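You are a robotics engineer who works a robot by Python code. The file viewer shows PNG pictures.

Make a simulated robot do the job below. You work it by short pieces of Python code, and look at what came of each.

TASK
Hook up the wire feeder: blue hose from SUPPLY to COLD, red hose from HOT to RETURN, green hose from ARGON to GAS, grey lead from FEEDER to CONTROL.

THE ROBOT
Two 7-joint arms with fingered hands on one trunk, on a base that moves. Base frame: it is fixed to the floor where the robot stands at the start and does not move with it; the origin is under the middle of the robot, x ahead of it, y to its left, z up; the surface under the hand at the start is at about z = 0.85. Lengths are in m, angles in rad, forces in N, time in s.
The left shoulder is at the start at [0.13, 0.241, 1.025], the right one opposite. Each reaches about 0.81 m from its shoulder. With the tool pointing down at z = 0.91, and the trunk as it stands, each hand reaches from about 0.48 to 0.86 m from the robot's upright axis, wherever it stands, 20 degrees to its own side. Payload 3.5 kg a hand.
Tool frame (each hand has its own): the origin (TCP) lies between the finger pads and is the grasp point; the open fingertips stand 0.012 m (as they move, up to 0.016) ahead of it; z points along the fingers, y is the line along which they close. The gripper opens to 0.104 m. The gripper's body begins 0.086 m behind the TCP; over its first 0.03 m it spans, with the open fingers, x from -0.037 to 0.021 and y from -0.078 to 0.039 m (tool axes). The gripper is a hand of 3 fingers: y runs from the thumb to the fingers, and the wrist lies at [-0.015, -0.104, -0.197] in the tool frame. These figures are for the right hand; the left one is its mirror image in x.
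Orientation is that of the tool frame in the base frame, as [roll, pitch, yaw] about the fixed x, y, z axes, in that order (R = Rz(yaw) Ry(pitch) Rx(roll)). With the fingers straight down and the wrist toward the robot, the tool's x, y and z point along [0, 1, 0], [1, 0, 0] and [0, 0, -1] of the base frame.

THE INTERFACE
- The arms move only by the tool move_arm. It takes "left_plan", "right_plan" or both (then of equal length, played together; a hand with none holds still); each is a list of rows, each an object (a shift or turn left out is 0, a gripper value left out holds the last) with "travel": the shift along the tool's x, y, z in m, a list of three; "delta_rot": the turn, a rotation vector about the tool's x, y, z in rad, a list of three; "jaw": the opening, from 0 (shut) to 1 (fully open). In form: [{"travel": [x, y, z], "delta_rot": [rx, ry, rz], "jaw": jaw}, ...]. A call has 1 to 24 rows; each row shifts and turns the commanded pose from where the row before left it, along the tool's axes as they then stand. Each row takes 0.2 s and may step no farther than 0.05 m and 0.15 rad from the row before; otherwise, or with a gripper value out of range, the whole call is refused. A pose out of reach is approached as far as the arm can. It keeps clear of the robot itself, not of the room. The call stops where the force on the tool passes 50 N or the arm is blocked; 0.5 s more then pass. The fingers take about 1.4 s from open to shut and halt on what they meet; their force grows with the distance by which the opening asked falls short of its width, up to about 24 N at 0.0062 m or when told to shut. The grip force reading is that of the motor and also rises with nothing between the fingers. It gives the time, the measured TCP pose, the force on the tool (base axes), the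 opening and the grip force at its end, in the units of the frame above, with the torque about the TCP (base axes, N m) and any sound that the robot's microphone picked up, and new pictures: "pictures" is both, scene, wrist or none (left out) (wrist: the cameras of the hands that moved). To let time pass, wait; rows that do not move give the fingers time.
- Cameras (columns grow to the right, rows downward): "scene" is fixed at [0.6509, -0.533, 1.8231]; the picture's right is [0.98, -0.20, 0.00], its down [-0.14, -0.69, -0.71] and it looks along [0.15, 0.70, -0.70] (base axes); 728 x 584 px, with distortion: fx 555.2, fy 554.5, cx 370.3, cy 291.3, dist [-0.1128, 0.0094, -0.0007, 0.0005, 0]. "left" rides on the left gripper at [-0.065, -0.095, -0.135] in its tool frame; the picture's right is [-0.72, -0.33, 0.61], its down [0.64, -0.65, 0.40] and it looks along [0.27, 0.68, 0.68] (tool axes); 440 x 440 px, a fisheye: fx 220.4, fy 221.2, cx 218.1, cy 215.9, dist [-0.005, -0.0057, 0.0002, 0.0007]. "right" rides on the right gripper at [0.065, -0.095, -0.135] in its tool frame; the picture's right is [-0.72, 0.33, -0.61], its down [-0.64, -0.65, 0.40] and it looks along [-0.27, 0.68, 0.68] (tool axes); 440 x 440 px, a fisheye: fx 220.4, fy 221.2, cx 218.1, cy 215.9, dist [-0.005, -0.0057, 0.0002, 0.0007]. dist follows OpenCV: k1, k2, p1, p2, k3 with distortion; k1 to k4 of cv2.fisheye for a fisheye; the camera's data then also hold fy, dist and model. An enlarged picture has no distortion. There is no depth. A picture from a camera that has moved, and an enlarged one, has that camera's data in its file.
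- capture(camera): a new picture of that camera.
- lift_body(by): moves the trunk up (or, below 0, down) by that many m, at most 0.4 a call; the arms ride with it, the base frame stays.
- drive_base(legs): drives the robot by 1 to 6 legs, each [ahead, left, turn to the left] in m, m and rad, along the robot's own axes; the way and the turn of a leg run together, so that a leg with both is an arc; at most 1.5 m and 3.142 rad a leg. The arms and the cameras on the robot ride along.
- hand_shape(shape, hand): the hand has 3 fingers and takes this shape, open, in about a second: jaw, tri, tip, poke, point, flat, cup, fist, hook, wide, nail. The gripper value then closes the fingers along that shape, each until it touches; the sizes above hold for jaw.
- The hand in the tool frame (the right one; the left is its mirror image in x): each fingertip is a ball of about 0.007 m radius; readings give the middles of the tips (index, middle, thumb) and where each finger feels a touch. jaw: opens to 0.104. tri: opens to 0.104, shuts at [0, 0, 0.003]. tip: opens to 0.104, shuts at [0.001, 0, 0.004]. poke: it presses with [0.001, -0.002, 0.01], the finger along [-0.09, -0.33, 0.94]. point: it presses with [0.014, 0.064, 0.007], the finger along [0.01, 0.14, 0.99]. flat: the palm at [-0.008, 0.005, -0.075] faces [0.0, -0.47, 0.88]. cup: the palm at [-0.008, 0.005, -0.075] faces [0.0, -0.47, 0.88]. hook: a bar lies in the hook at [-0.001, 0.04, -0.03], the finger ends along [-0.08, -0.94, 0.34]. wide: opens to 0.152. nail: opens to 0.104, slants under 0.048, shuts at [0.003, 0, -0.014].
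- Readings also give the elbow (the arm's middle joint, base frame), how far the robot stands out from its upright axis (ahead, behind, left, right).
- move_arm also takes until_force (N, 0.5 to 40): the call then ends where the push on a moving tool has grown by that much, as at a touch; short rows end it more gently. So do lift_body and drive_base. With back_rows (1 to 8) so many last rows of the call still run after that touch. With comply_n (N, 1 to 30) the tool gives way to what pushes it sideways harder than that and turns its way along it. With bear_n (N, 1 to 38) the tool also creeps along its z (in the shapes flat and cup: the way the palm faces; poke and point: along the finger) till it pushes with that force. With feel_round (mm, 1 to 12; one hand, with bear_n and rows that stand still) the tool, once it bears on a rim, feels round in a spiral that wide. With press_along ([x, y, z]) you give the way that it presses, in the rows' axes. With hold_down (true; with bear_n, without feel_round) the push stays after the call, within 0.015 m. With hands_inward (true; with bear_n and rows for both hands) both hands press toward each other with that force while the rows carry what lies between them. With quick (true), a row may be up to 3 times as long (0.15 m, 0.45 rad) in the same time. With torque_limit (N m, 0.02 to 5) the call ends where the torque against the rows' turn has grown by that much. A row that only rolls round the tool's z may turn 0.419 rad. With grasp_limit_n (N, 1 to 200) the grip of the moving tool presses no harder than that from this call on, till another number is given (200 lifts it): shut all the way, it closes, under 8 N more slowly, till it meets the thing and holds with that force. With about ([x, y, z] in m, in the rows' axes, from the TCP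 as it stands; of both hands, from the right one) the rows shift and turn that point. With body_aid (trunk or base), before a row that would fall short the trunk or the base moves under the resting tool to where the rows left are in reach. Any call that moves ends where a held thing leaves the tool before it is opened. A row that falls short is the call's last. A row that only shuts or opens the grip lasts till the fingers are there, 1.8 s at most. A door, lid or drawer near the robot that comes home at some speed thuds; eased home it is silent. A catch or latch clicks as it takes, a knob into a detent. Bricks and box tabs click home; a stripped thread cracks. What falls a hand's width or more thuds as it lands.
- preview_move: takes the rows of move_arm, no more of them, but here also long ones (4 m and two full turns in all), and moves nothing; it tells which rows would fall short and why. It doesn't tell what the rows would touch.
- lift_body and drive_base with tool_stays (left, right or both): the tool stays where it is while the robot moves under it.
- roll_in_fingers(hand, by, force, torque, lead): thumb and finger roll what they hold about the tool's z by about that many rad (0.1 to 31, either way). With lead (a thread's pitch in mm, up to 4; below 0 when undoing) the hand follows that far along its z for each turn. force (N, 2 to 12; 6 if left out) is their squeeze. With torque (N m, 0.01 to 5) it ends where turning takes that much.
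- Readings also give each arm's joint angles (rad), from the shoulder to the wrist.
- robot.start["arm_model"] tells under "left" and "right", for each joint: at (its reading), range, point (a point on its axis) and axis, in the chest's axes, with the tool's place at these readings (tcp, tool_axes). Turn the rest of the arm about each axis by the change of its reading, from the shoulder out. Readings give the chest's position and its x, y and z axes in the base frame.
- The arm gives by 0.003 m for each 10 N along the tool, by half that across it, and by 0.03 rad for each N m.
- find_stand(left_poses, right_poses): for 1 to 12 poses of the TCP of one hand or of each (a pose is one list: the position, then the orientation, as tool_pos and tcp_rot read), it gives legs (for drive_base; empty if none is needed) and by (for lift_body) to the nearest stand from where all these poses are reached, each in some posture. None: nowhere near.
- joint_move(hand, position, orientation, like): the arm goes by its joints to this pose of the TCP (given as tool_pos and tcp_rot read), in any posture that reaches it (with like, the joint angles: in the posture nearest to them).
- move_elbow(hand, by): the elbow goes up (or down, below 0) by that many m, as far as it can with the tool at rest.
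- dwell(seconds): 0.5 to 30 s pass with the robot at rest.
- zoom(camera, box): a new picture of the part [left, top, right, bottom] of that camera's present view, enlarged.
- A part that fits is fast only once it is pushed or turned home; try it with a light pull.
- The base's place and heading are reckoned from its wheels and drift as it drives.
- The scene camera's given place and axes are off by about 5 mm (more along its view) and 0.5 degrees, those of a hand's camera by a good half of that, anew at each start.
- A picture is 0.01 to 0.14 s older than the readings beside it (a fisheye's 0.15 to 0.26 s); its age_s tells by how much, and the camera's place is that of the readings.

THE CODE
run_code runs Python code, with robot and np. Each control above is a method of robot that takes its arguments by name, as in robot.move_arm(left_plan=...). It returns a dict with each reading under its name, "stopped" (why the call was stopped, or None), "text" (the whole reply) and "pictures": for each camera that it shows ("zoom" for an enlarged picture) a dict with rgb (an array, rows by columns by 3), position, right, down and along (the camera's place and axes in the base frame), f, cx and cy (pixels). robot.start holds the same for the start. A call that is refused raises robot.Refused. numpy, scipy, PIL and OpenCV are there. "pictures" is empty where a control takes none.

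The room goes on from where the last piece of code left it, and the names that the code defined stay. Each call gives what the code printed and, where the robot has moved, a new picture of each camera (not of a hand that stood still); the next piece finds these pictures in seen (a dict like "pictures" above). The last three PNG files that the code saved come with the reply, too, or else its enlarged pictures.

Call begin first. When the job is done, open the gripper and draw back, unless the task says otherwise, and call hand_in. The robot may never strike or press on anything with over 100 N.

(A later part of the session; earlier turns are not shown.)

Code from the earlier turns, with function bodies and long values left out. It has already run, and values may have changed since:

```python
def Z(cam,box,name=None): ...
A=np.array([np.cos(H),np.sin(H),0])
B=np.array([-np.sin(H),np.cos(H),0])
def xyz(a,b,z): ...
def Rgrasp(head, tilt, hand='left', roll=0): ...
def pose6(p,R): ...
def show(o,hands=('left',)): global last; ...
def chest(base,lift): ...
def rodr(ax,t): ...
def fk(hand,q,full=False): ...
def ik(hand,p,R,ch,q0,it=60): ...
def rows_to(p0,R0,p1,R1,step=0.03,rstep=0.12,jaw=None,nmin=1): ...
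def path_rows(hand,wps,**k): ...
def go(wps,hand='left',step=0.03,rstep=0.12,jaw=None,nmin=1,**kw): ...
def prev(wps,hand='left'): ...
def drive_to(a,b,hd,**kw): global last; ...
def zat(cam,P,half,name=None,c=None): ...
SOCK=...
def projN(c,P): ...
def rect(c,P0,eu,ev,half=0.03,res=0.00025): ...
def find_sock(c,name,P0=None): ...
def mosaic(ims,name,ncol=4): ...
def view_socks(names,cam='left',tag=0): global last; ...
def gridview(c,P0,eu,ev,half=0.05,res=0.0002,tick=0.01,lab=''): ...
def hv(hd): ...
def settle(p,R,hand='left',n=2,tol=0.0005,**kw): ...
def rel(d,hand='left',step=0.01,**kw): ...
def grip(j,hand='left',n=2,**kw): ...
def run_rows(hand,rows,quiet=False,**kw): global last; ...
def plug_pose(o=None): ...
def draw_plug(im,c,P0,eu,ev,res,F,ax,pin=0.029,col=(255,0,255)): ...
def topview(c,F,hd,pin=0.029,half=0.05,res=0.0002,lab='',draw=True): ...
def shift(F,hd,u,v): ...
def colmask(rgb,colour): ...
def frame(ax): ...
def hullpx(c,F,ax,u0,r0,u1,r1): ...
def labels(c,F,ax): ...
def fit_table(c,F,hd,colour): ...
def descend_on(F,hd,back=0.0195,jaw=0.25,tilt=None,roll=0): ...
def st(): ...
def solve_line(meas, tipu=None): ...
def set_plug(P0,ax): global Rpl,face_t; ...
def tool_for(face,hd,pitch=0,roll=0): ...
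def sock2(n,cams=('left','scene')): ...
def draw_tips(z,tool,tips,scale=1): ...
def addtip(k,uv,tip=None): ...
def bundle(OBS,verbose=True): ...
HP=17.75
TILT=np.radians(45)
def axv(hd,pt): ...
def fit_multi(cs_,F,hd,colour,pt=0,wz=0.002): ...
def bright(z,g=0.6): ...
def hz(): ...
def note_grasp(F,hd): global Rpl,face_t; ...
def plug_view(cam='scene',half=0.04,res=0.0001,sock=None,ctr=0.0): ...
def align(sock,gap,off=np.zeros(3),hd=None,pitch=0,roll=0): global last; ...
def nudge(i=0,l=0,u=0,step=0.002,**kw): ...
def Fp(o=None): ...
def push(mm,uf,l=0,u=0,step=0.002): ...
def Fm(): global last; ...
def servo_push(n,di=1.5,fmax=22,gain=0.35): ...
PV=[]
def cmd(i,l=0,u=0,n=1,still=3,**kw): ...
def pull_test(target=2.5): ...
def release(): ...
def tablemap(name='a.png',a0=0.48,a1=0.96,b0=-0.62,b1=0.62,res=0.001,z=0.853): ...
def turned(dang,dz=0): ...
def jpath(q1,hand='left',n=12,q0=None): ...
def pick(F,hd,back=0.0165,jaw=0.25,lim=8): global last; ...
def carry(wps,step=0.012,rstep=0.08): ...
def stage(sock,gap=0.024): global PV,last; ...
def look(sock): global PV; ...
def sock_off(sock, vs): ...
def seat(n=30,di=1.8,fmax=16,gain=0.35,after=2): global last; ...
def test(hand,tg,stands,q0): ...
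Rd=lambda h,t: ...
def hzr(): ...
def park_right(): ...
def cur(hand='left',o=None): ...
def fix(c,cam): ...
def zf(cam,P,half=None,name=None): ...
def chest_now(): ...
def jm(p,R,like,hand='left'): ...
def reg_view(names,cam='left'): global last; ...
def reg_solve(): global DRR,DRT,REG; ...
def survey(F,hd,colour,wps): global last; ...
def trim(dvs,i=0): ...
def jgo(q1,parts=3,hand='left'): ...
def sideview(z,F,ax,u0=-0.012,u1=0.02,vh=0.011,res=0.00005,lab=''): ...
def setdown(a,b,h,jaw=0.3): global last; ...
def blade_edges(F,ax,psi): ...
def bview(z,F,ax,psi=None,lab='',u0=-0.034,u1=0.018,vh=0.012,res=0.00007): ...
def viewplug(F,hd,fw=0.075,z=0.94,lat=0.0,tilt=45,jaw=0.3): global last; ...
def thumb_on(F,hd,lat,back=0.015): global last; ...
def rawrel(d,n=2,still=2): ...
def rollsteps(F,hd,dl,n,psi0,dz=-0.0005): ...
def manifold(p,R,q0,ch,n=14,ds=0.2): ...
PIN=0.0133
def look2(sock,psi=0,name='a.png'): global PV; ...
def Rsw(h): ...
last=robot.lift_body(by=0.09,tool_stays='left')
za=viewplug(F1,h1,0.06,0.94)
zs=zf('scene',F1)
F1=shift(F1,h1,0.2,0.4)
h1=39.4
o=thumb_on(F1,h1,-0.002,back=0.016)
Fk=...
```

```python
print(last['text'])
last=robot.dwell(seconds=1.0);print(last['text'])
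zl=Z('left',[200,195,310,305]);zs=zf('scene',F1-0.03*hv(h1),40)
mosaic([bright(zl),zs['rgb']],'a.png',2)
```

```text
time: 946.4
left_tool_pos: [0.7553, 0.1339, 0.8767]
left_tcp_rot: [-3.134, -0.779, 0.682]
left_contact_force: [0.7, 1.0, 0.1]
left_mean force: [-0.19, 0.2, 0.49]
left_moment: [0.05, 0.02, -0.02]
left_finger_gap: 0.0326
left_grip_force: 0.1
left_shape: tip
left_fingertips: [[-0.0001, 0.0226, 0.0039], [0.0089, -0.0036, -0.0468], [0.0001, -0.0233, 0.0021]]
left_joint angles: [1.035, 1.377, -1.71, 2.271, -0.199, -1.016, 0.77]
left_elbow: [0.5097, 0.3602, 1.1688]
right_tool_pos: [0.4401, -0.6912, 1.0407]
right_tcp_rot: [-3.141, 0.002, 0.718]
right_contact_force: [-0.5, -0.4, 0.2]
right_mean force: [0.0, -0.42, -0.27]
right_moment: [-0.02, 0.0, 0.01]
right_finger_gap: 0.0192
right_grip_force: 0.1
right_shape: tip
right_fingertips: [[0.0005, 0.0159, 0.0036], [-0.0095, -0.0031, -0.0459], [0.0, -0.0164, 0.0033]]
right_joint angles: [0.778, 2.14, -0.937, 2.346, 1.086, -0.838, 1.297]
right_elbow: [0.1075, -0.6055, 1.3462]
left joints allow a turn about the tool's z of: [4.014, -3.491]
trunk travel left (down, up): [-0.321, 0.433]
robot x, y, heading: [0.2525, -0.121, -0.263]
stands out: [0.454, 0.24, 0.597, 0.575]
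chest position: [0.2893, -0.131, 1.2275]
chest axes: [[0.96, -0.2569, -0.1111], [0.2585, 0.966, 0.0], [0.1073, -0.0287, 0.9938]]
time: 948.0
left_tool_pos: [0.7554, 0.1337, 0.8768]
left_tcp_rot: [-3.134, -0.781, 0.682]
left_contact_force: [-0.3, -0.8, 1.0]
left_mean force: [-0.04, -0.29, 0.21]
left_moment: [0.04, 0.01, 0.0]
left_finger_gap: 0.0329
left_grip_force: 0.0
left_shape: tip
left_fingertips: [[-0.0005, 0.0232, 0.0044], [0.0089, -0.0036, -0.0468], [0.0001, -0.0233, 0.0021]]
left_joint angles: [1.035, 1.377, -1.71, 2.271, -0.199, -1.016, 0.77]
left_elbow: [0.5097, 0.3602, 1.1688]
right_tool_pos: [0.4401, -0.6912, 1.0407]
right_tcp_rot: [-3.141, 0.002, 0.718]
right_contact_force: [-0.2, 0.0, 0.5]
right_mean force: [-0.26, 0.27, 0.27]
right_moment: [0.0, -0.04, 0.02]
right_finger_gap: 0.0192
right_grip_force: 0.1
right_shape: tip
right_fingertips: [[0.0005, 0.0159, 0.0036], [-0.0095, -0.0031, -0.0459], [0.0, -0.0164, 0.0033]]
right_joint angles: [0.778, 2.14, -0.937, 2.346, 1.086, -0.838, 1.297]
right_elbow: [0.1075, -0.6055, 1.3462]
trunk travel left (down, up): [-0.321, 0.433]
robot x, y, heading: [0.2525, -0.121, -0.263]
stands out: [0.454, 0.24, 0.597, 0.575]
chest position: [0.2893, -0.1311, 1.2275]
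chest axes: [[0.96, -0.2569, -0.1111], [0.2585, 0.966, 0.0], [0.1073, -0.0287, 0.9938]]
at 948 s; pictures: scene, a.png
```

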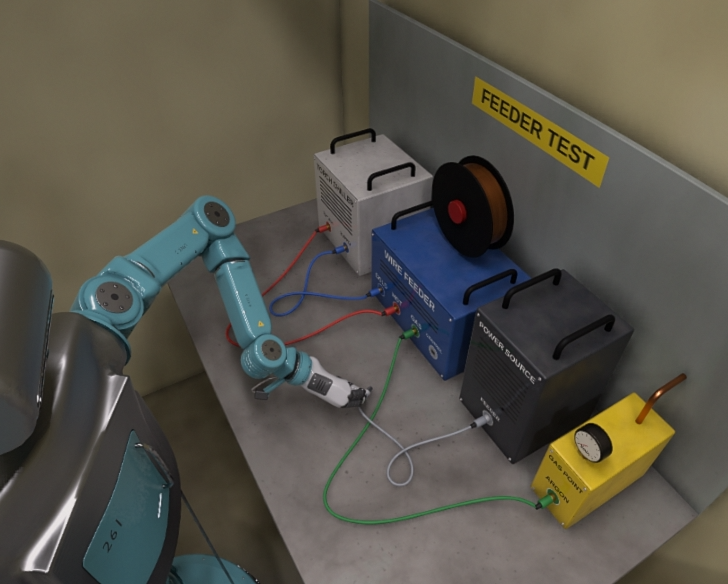

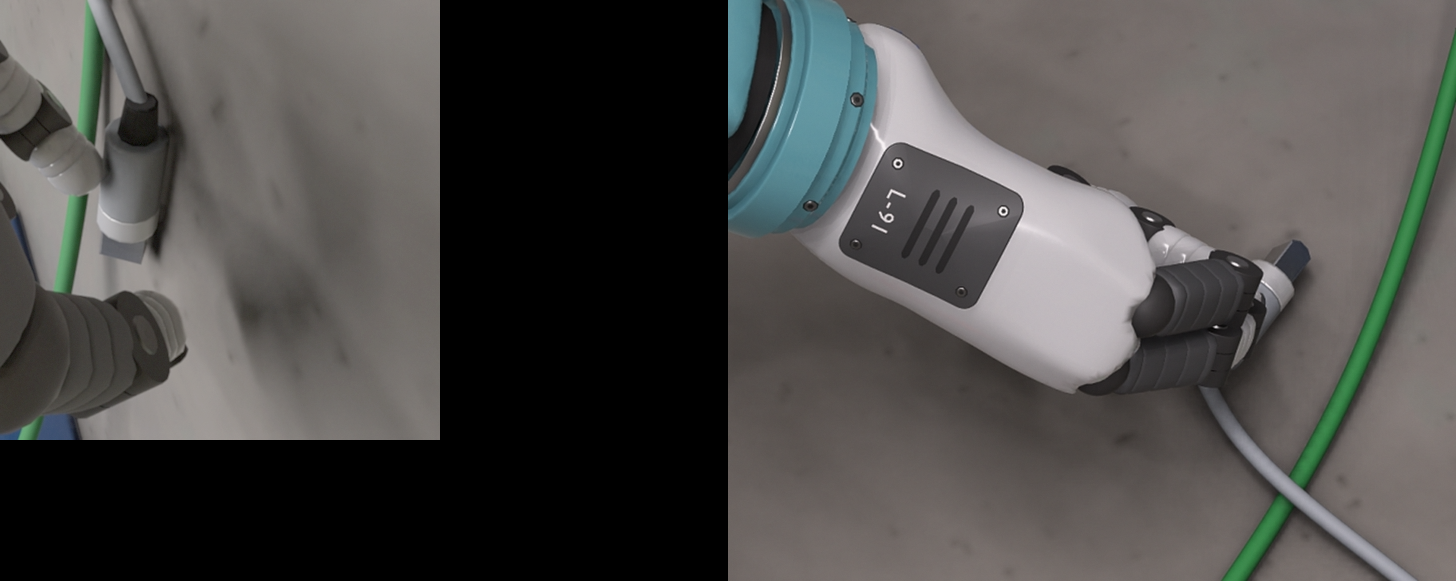

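```python
rel([0,0,0.04],quiet=True)
F1=xyz(0.785,-0.10,0.858);h1=45
za=viewplug(F1,h1,0.06,0.95);zs=zf('scene',F1)
mosaic([topview(za,F1,h1,0.013),topview(zs,F1,h1,0.013),gridview(zs,F1,-B,-A,0.05,0.0002,0.01)],'a.png',3)
```

```text
PREVIEW every row is in reach
left fingertips at the last pose, as now bent (base frame): [[0.84, 0.17, 0.948], [0.8, 0.168, 0.991], [0.807, 0.202, 0.949]]
[1.201, 1.489, -1.538, 2.183, 0.201, -0.901, 0.517]
at 951 s; pictures: scene, left, a.png
```

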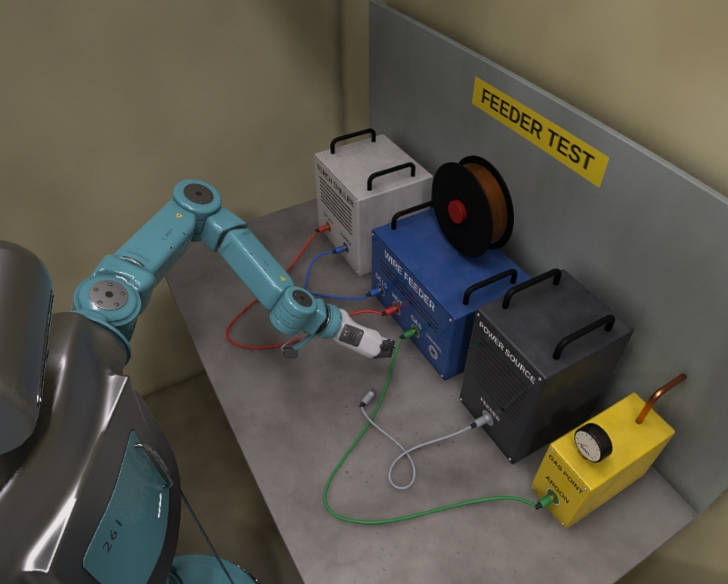

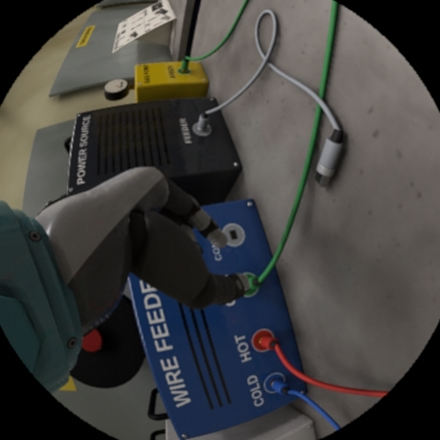

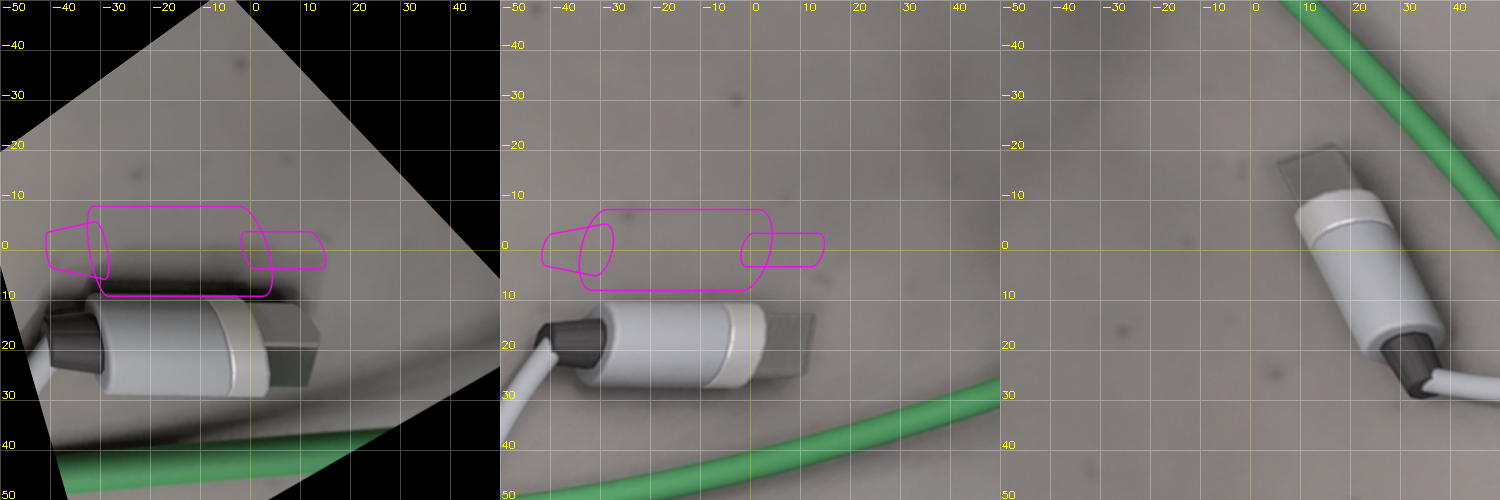

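```python
F1=shift(F1,h1,-0.7,18.7);h1=44.7
mosaic([bview(za,F1,hv(h1),27),bview(zs,F1,hv(h1),27)],'b.png',2)
o=thumb_on(F1,h1,-0.0012,back=0.016)
def bearroll(dl,hd,n=3):
    global last
    p,R=cur();last=robot.move_arm(left_plan=[{'travel':list(R.T@(dl*hv(hd+90))/n)}]*n+[{}]*2,bear_n=3,press_along=list(R.T@np.array([0,0,-1.])))
    print([ln for ln in last['text'].split('\n') if not ln.startswith(('time','left_','right_','trunk','robot x','stands','chest','left joints'))]);st()
    s_=(cur()[0]-pr0)@hv(hd+90);print('moved',s_*1e3,'z',cur()[0][2],last['left_contact_force'])
    Fk=F1+0.5*s_*hv(hd+90);return Fk,bview(zf('scene',Fk),Fk,hv(hd),None,'%.1f'%(s_*1e3),u0=-0.015)
pr0=cur()[0]
if o is not None and o['stopped'] and cur()[0][2]>0.874:
    ims=[]
    for dl in (0,0.003,0.003):
        Fk,im=bearroll(dl,h1);ims.append(im)
    mosaic(ims,'a.png',4)
```

```text
PREVIEW every row is in reach
left fingertips at the last pose, as now bent (base frame): [[0.802, 0.099, 0.866], [0.762, 0.097, 0.909], [0.769, 0.131, 0.867]]
settled err mm [ 1.0973 -0.2935 -0.5014] rot deg [ 0.1569  0.1057 -0.2536] [1.094, 1.187, -1.627, 2.162, -0.024, -1.159, 0.703]
t 956.9 stopped: stopped in row 7 (left hand): the force on the tool changed by as much as was asked; the commanded pose now lies on the row's line, as far along as the tool got
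left pos [0.7964 0.0974 0.8771] ab [ 0.7893 -0.1438  0.8771] rot [-3.137, -0.786, 0.776] F [-0.2, -0.3, 1.1] M [-0.01, -0.01, 0.0] gap 0.0307 grip 0.0 q [1.073, 1.175, -1.63, 2.142, -0.047, -1.152, 0.719]
0.0321 0.1 [[-0.0005, 0.0232, 0.0044], [0.0089, -0.0036, -0.0468], [-0.0005, -0.0247, 0.0028]] [None, None, [-0.0039, -0.0271, 0.012]] [-0.17, 0.04, 0.22]
thumb rel -16.66115841380955 0.34846565023432235 0.8752462674643933
[]
0.0311 0.0 [[-0.0005, 0.0232, 0.0044], [0.0089, -0.0036, -0.0468], [0.0004, -0.0234, 0.0027]] [None, None, [-0.0016, -0.027, 0.0122]] [-0.48, 0.09, 1.94]
moved 0.7066184272081913 z 0.8758985551656714 [-1.0, 1.0, 2.9]
[]
0.0331 0.1 [[-0.0005, 0.0232, 0.0044], [0.0089, -0.0036, -0.0468], [-0.0009, -0.0229, 0.0018]] [None, None, [-0.0051, -0.0226, 0.008]] [-0.37, 0.22, 2.12]
moved 2.757590527601049 z 0.8745985551656713 [-0.3, 1.1, 3.4]
[]
0.0308 0.1 [[-0.0005, 0.0232, 0.0044], [0.0089, -0.0036, -0.0468], [-0.0002, -0.0238, 0.0029]] [None, None, [-0.005, -0.0209, 0.008]] [-0.29, -0.51, 1.47]
moved 6.647768487257255 z 0.8743985551656713 [0.0, -0.9, 1.7]
at 962 s; pictures: scene, left, b.png, a.png
```

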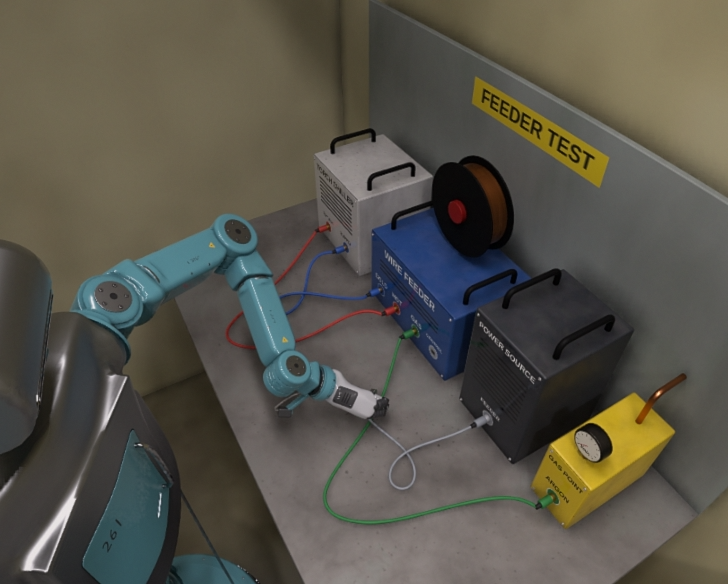

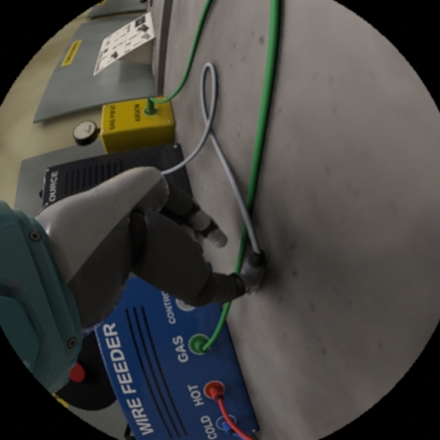

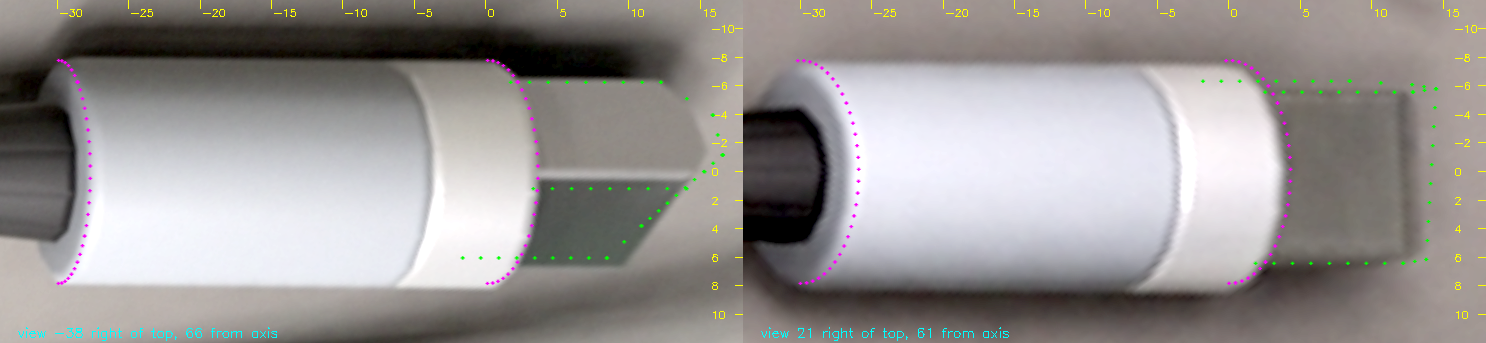

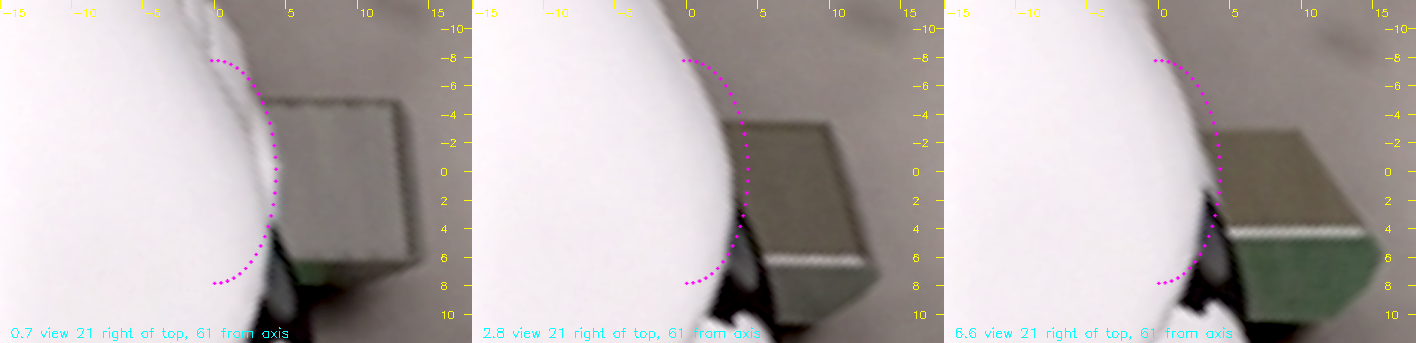

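```python
rel([0,0,0.004],step=0.0007,quiet=True);rel([0,0,0.03],quiet=True)
F1=shift(Fk,h1,0,4.0)
za=viewplug(F1,h1,0.06,0.95);zs=zf('scene',F1)
mosaic([topview(za,F1,h1,0.013),topview(zs,F1,h1,0.013)],'b.png',3)
mosaic([bview(za,F1,hv(h1),-30),bview(zs,F1,hv(h1),-30),bview(za,F1,hv(h1)),bview(zs,F1,hv(h1))],'a.png',2)
```

```text
PREVIEW every row is in reach
left fingertips at the last pose, as now bent (base frame): [[0.853, 0.156, 0.947], [0.813, 0.154, 0.989], [0.82, 0.188, 0.947]]
[1.192, 1.424, -1.508, 2.14, 0.225, -0.918, 0.492]
at 966 s; pictures: scene, left, b.png, a.png
```

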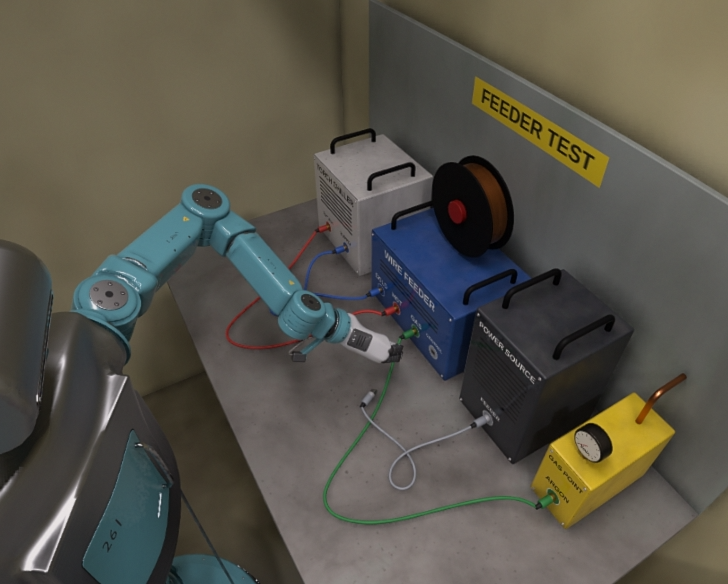

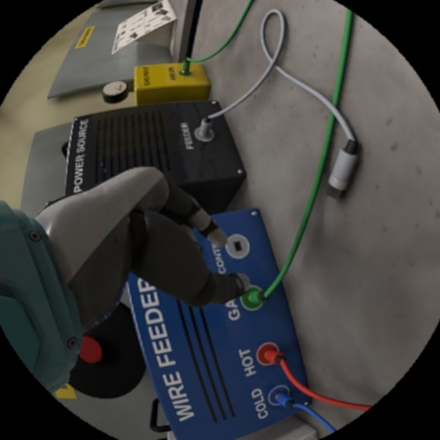

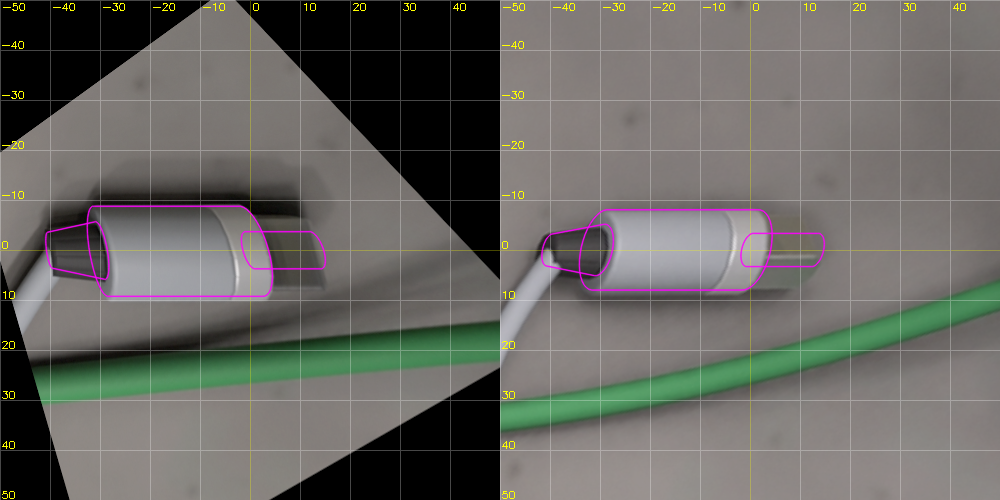

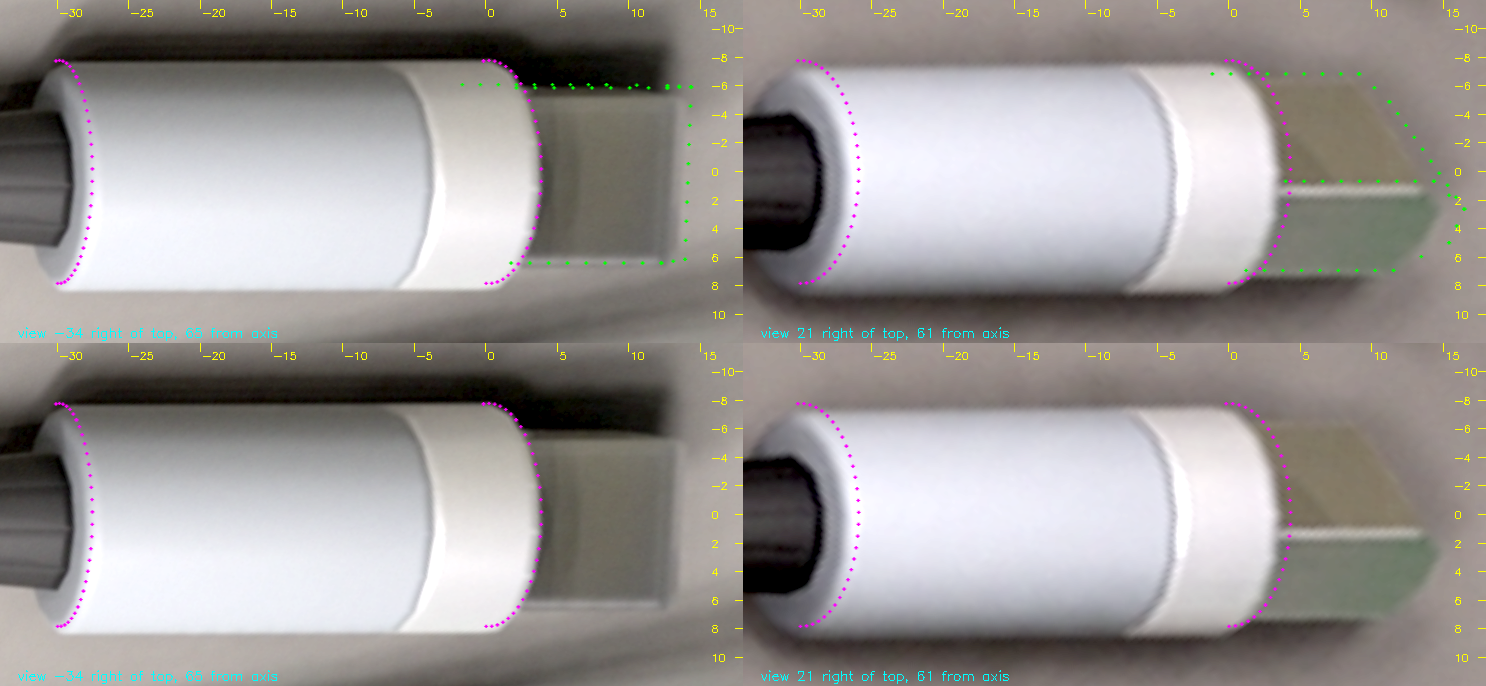

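```python
F1=shift(F1,h1,-0.4,0.4);h1=44.5
o=pick(shift(F1,h1,0,-0.4),h1,back=0.018,jaw=0.21)
Fp_,Rp_=plug_pose();zs=zf('scene',Fp_)
mosaic([bview(zs,Fp_,Rp_[:,0],-29),bview(zs,Fp_,Rp_[:,0])],'a.png',2)
```

```text
settled err mm [ 0.3514 -1.5154  0.7986] rot deg [-0.1713  0.0247 -0.402 ] [1.068, 1.262, -1.641, 2.227, -0.072, -1.147, 0.733]
t 971.1 stopped: stopped in row 10 (left hand): the force on the tool changed by as much as was asked; the commanded pose now lies on the row's line, as far along as the tool got
left pos [0.7802 0.1138 0.8622] ab [ 0.7787 -0.1234  0.8622] rot [3.135, -0.783, 0.782] F [0.9, 0.5, 2.3] M [-0.03, -0.03, 0.04] gap 0.0206 grip 0.0 q [1.016, 1.225, -1.649, 2.164, -0.138, -1.126, 0.78]
off mm -0.03707907056788972 0.6867284975698336
t 972.9 stopped: None
left pos [0.7809 0.1139 0.861 ] ab [ 0.7794 -0.1235  0.861 ] rot [3.134, -0.785, 0.78] F [0.2, -0.2, -0.7] M [-0.01, -0.02, 0.0] gap 0.0139 grip 3.9 q [1.016, 1.223, -1.649, 2.161, -0.138, -1.124, 0.78]
[[0.0002, 0.013, 0.0045], [0.0078, -0.0033, -0.0529], [-0.0001, -0.0154, 0.0032]] {'left_touch': [[-0.0011, 0.0081, 0.0043], None, [-0.0014, -0.0095, 0.0043]]}
face in tool [ 0.0175  0.0012 -0.0033]
0.0138 3.3 [[0.0002, 0.013, 0.0045], [0.0076, -0.0033, -0.0541], [-0.0001, -0.0154, 0.0032]] [[-0.0013, 0.0064, 0.0037], None, [-0.0009, -0.0089, 0.0037]] None
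0.0138 3.0 [[0.0002, 0.013, 0.0045], [0.0076, -0.0033, -0.0541], [-0.0001, -0.0154, 0.0032]] [[-0.0012, 0.0074, 0.0035], None, [-0.0011, -0.0092, 0.0029]] [0.15, -0.03, 0.05]
at 976 s; pictures: scene, left, b.png, a.png
```

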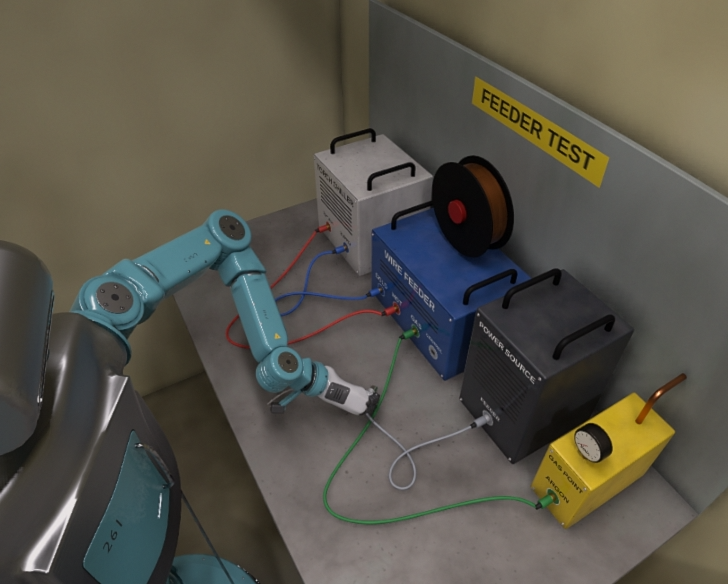

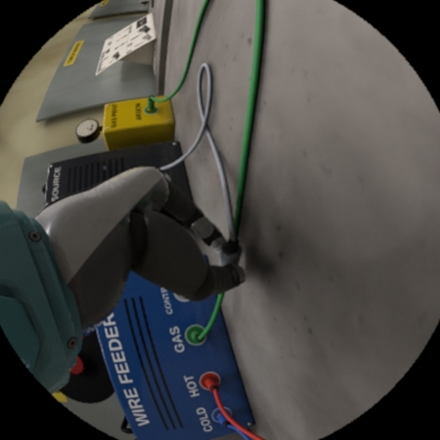

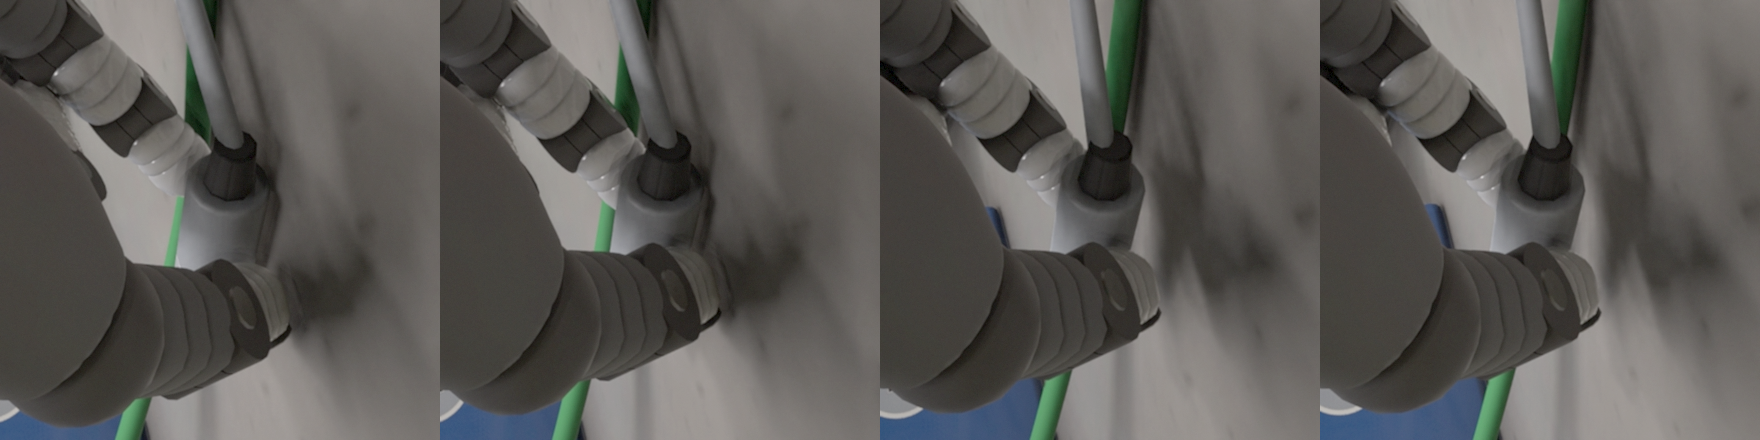

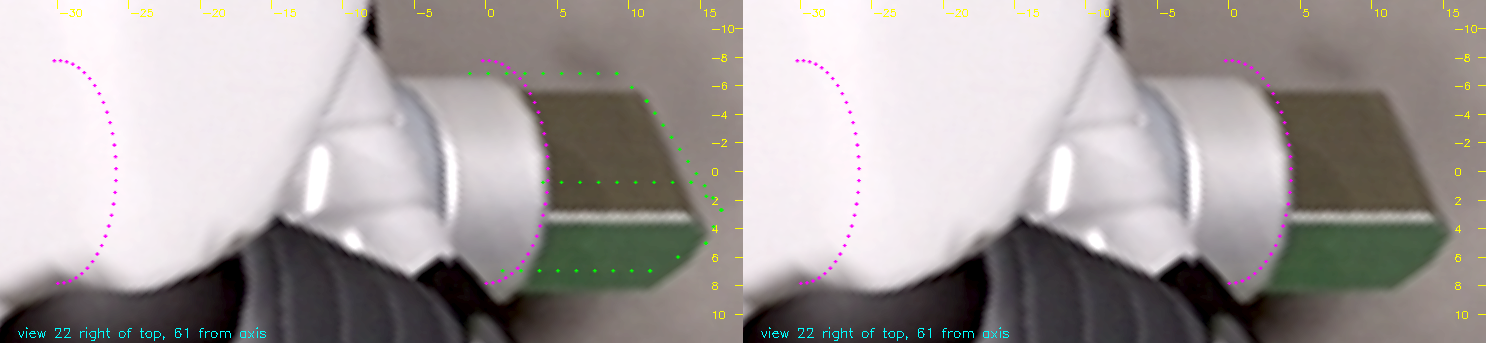

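```python
W=[(0.785,-0.125,0.92,40),(0.84,-0.12,0.925,17.75)]
p1,R1=tool_for(SOCK['CTRL']-(PIN+0.035)*hv(HP),HP,0,19)
o=prev([(xyz(a,b,z),Rgrasp(np.radians(h),TILT)) for a,b,z,h in W]+[(p1+[0,0,0.01],R1),(p1,R1),(p1+0.05*hv(HP),R1)])
if 'fall short' not in o['text'] and carry(W):
    go([(p1+[0,0,0.01]-0.01*hv(HP),R1)],step=0.008,rstep=0.05,quiet=True)
    align('CTRL',0.035,roll=19);print(last['left_joint angles']);look2('CTRL')
```

```text
PREVIEW every row is in reach
left fingertips at the last pose, as now bent (base frame): [[0.928, 0.161, 0.894], [0.895, 0.15, 0.943], [0.92, 0.185, 0.903]]
(0.785, -0.125, 0.92, 40) [ 1.12  1.35 -1.58  2.28  0.04 -1.05  0.6 ] [ 0.42 -0.66  0.4 ]
0.0138 4.0 [[0.0002, 0.013, 0.0045], [0.0076, -0.0033, -0.0541], [-0.0001, -0.0154, 0.0032]] [[-0.0013, 0.0068, 0.0036], None, [-0.0009, -0.0085, 0.0037]] None
(0.84, -0.12, 0.925, 17.75) [ 1.22  1.47 -1.6   1.99  0.36 -0.35  0.09] [-0.02 -1.04 -0.8 ]
0.0138 3.7 [[0.0002, 0.013, 0.0045], [0.0076, -0.0033, -0.0541], [-0.0001, -0.0154, 0.0032]] [[-0.0013, 0.0068, 0.0036], None, [-0.0012, -0.0093, 0.0026]] None
model tip-socket (in,left,up) mm [-34.3173  -1.5626  -1.5094] yaw,pitch -0.16189219123824472 0.17086999295801925
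0.0138 3.7 [[0.0002, 0.013, 0.0045], [0.0076, -0.0033, -0.0541], [-0.0001, -0.0154, 0.0032]] [[-0.0015, 0.0073, 0.0036], None, [-0.0016, -0.0091, 0.0028]] [-0.08, -0.21, -0.15]
[1.412, 1.278, -1.737, 1.829, 0.695, -0.621, -0.344]
at 982 s; pictures: scene, left, a.png, b.png
```

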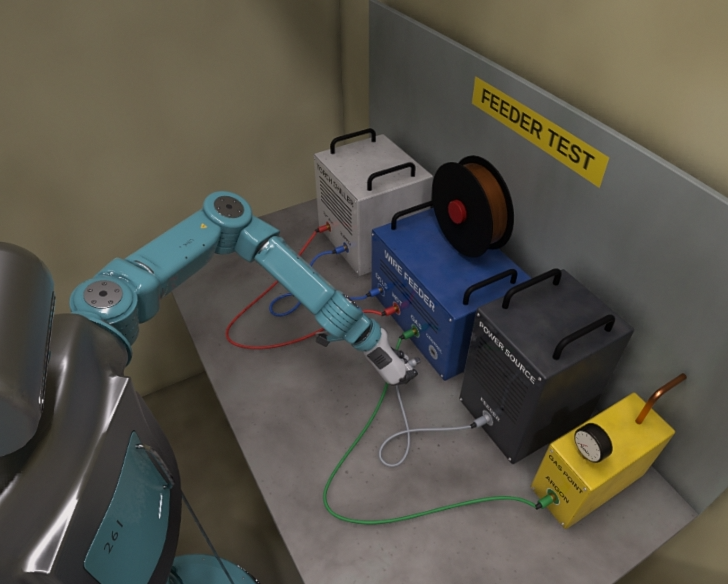

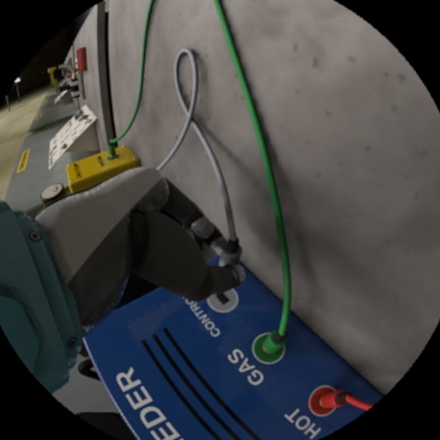

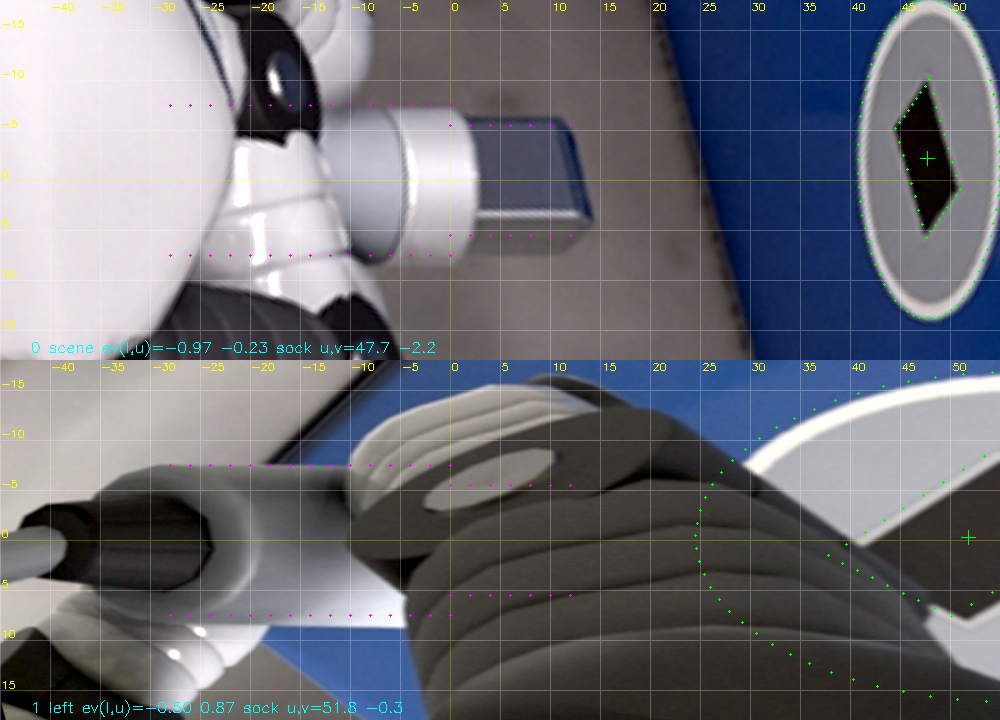

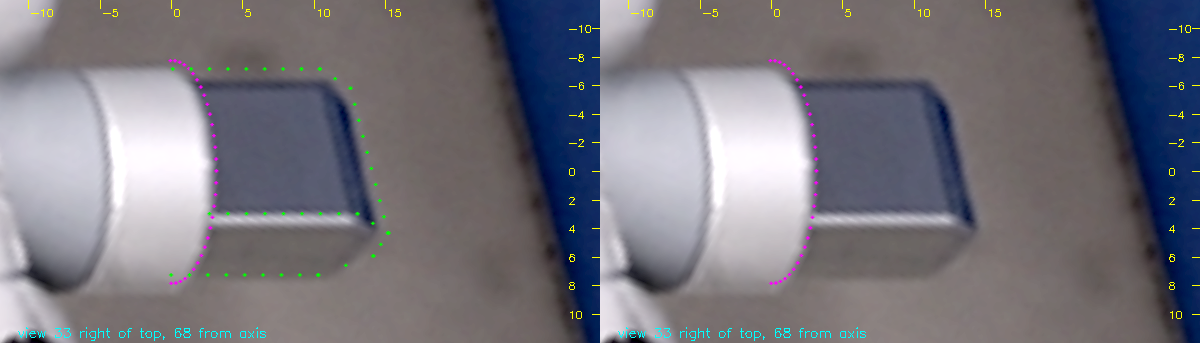

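```python
off=sock_off('CTRL',[-2.1,0.2])
P0,ax=solve_line([(PV[0],(-10,0.6),(10,0.55)),(PV[1],(-30,0.4),(-10,0.65))],(PV[0],(-0.2,0.6)));set_plug(P0,ax)
align('CTRL',0.015,off,roll=19);align('CTRL',0.005,off,roll=19);look2('CTRL')
```

```text
socket off l,u -0.34819031994091904 0.4115712563539584
axis (nominal frame) [0.9999 0.0047 0.0145] point mm [17.0189  0.5122 -2.8112]
model tip-socket (in,left,up) mm [-15.3555  -0.5823   1.3722] yaw,pitch -0.060135169259066146 -0.025604811699799092
0.0138 4.3 [[0.0002, 0.013, 0.0045], [0.0076, -0.0033, -0.0541], [-0.0001, -0.0154, 0.0032]] [[-0.0008, 0.0075, 0.0041], None, [-0.0015, -0.0083, 0.0026]] [-0.02, 0.01, -0.15]
model tip-socket (in,left,up) mm [-4.8062  1.1111  0.1101] yaw,pitch 0.4115014555780192 0.20983182213638035
0.0138 3.5 [[0.0002, 0.013, 0.0045], [0.0076, -0.0033, -0.0541], [-0.0001, -0.0154, 0.0032]] [[-0.0014, 0.0071, 0.0036], None, [-0.0013, -0.0088, 0.0029]] [0.13, 0.53, -0.6]
at 986 s; pictures: scene, left, a.png, b.png
```

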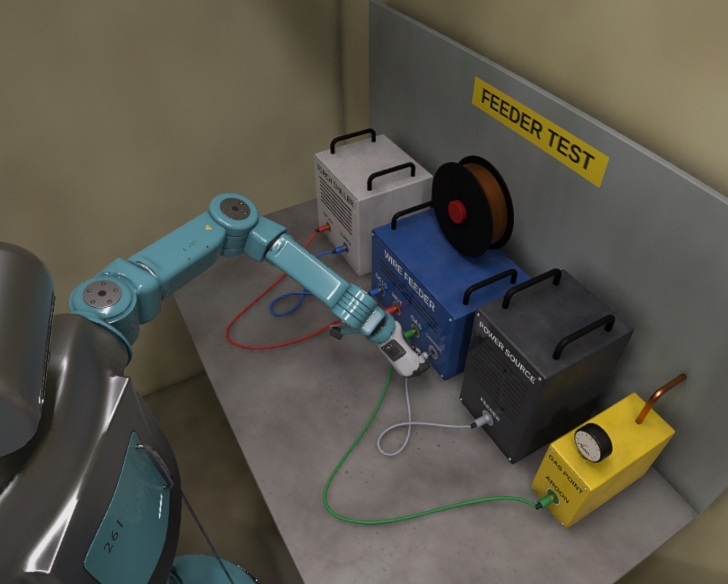

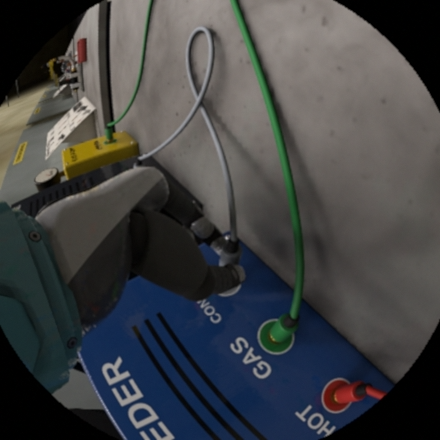

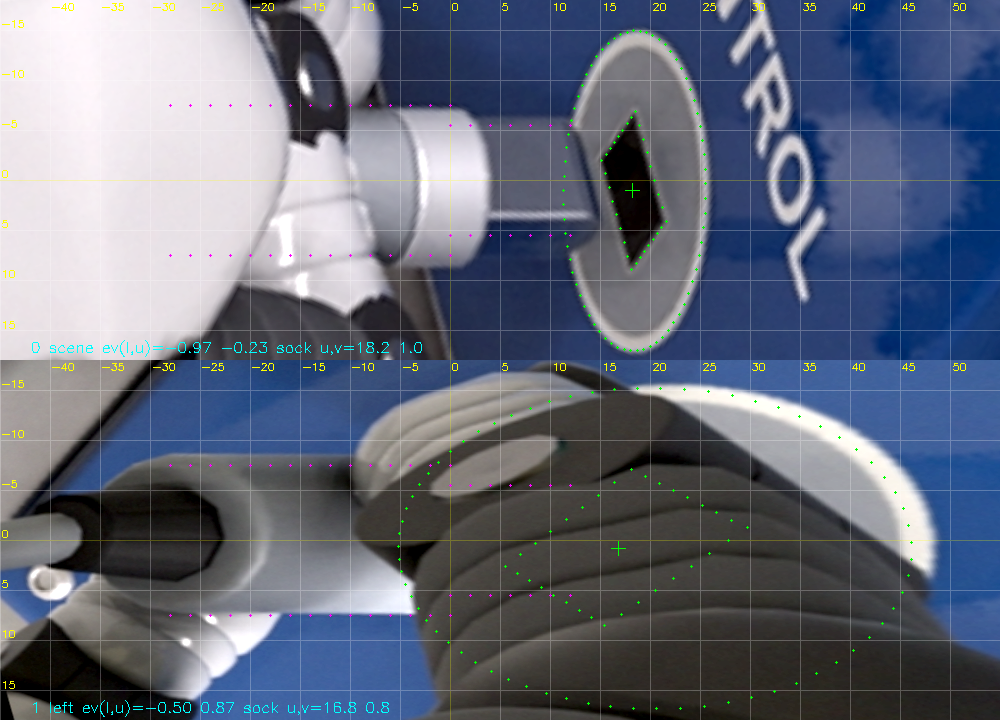

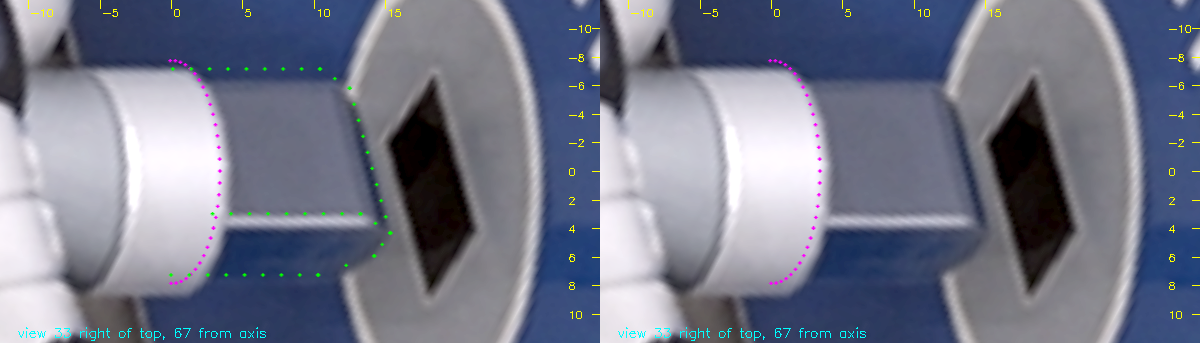

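```python
trim([0.4,1.15])
o=push(12,3,step=0.0015)
look2('CTRL')
```

```text
trim l,u -0.9180282625061332 0.6963924068705364
  abz [ 0.9092 -0.1152  0.903 ] F [-0.04 -0.22 -0.42] grip 3.5
t 989.2 stopped: stopped in row 9 (left hand): the force on the tool changed by as much as was asked; the commanded pose now lies on the row's line, as far along as the tool got
left pos [0.9135 0.1664 0.9036] ab [ 0.9217 -0.1128  0.9036] rot [-2.701, -0.724, 0.016] F [-0.4, 0.3, 0.0] M [-0.04, 0.01, -0.01] gap 0.0127 grip 6.4 q [1.452, 1.211, -1.744, 1.648, 0.885, -0.569, -0.52]
a=0.9202 F [-0.29  0.41  0.  ] stopped
0.0127 6.4 [[-0.0008, 0.0136, 0.0036], [0.0078, -0.0018, -0.0575], [-0.0001, -0.0141, 0.0007]] [[-0.0011, 0.008, 0.0059], None, [-0.0014, -0.0084, 0.0025]] None
at 989 s; pictures: scene, left, a.png, b.png
```

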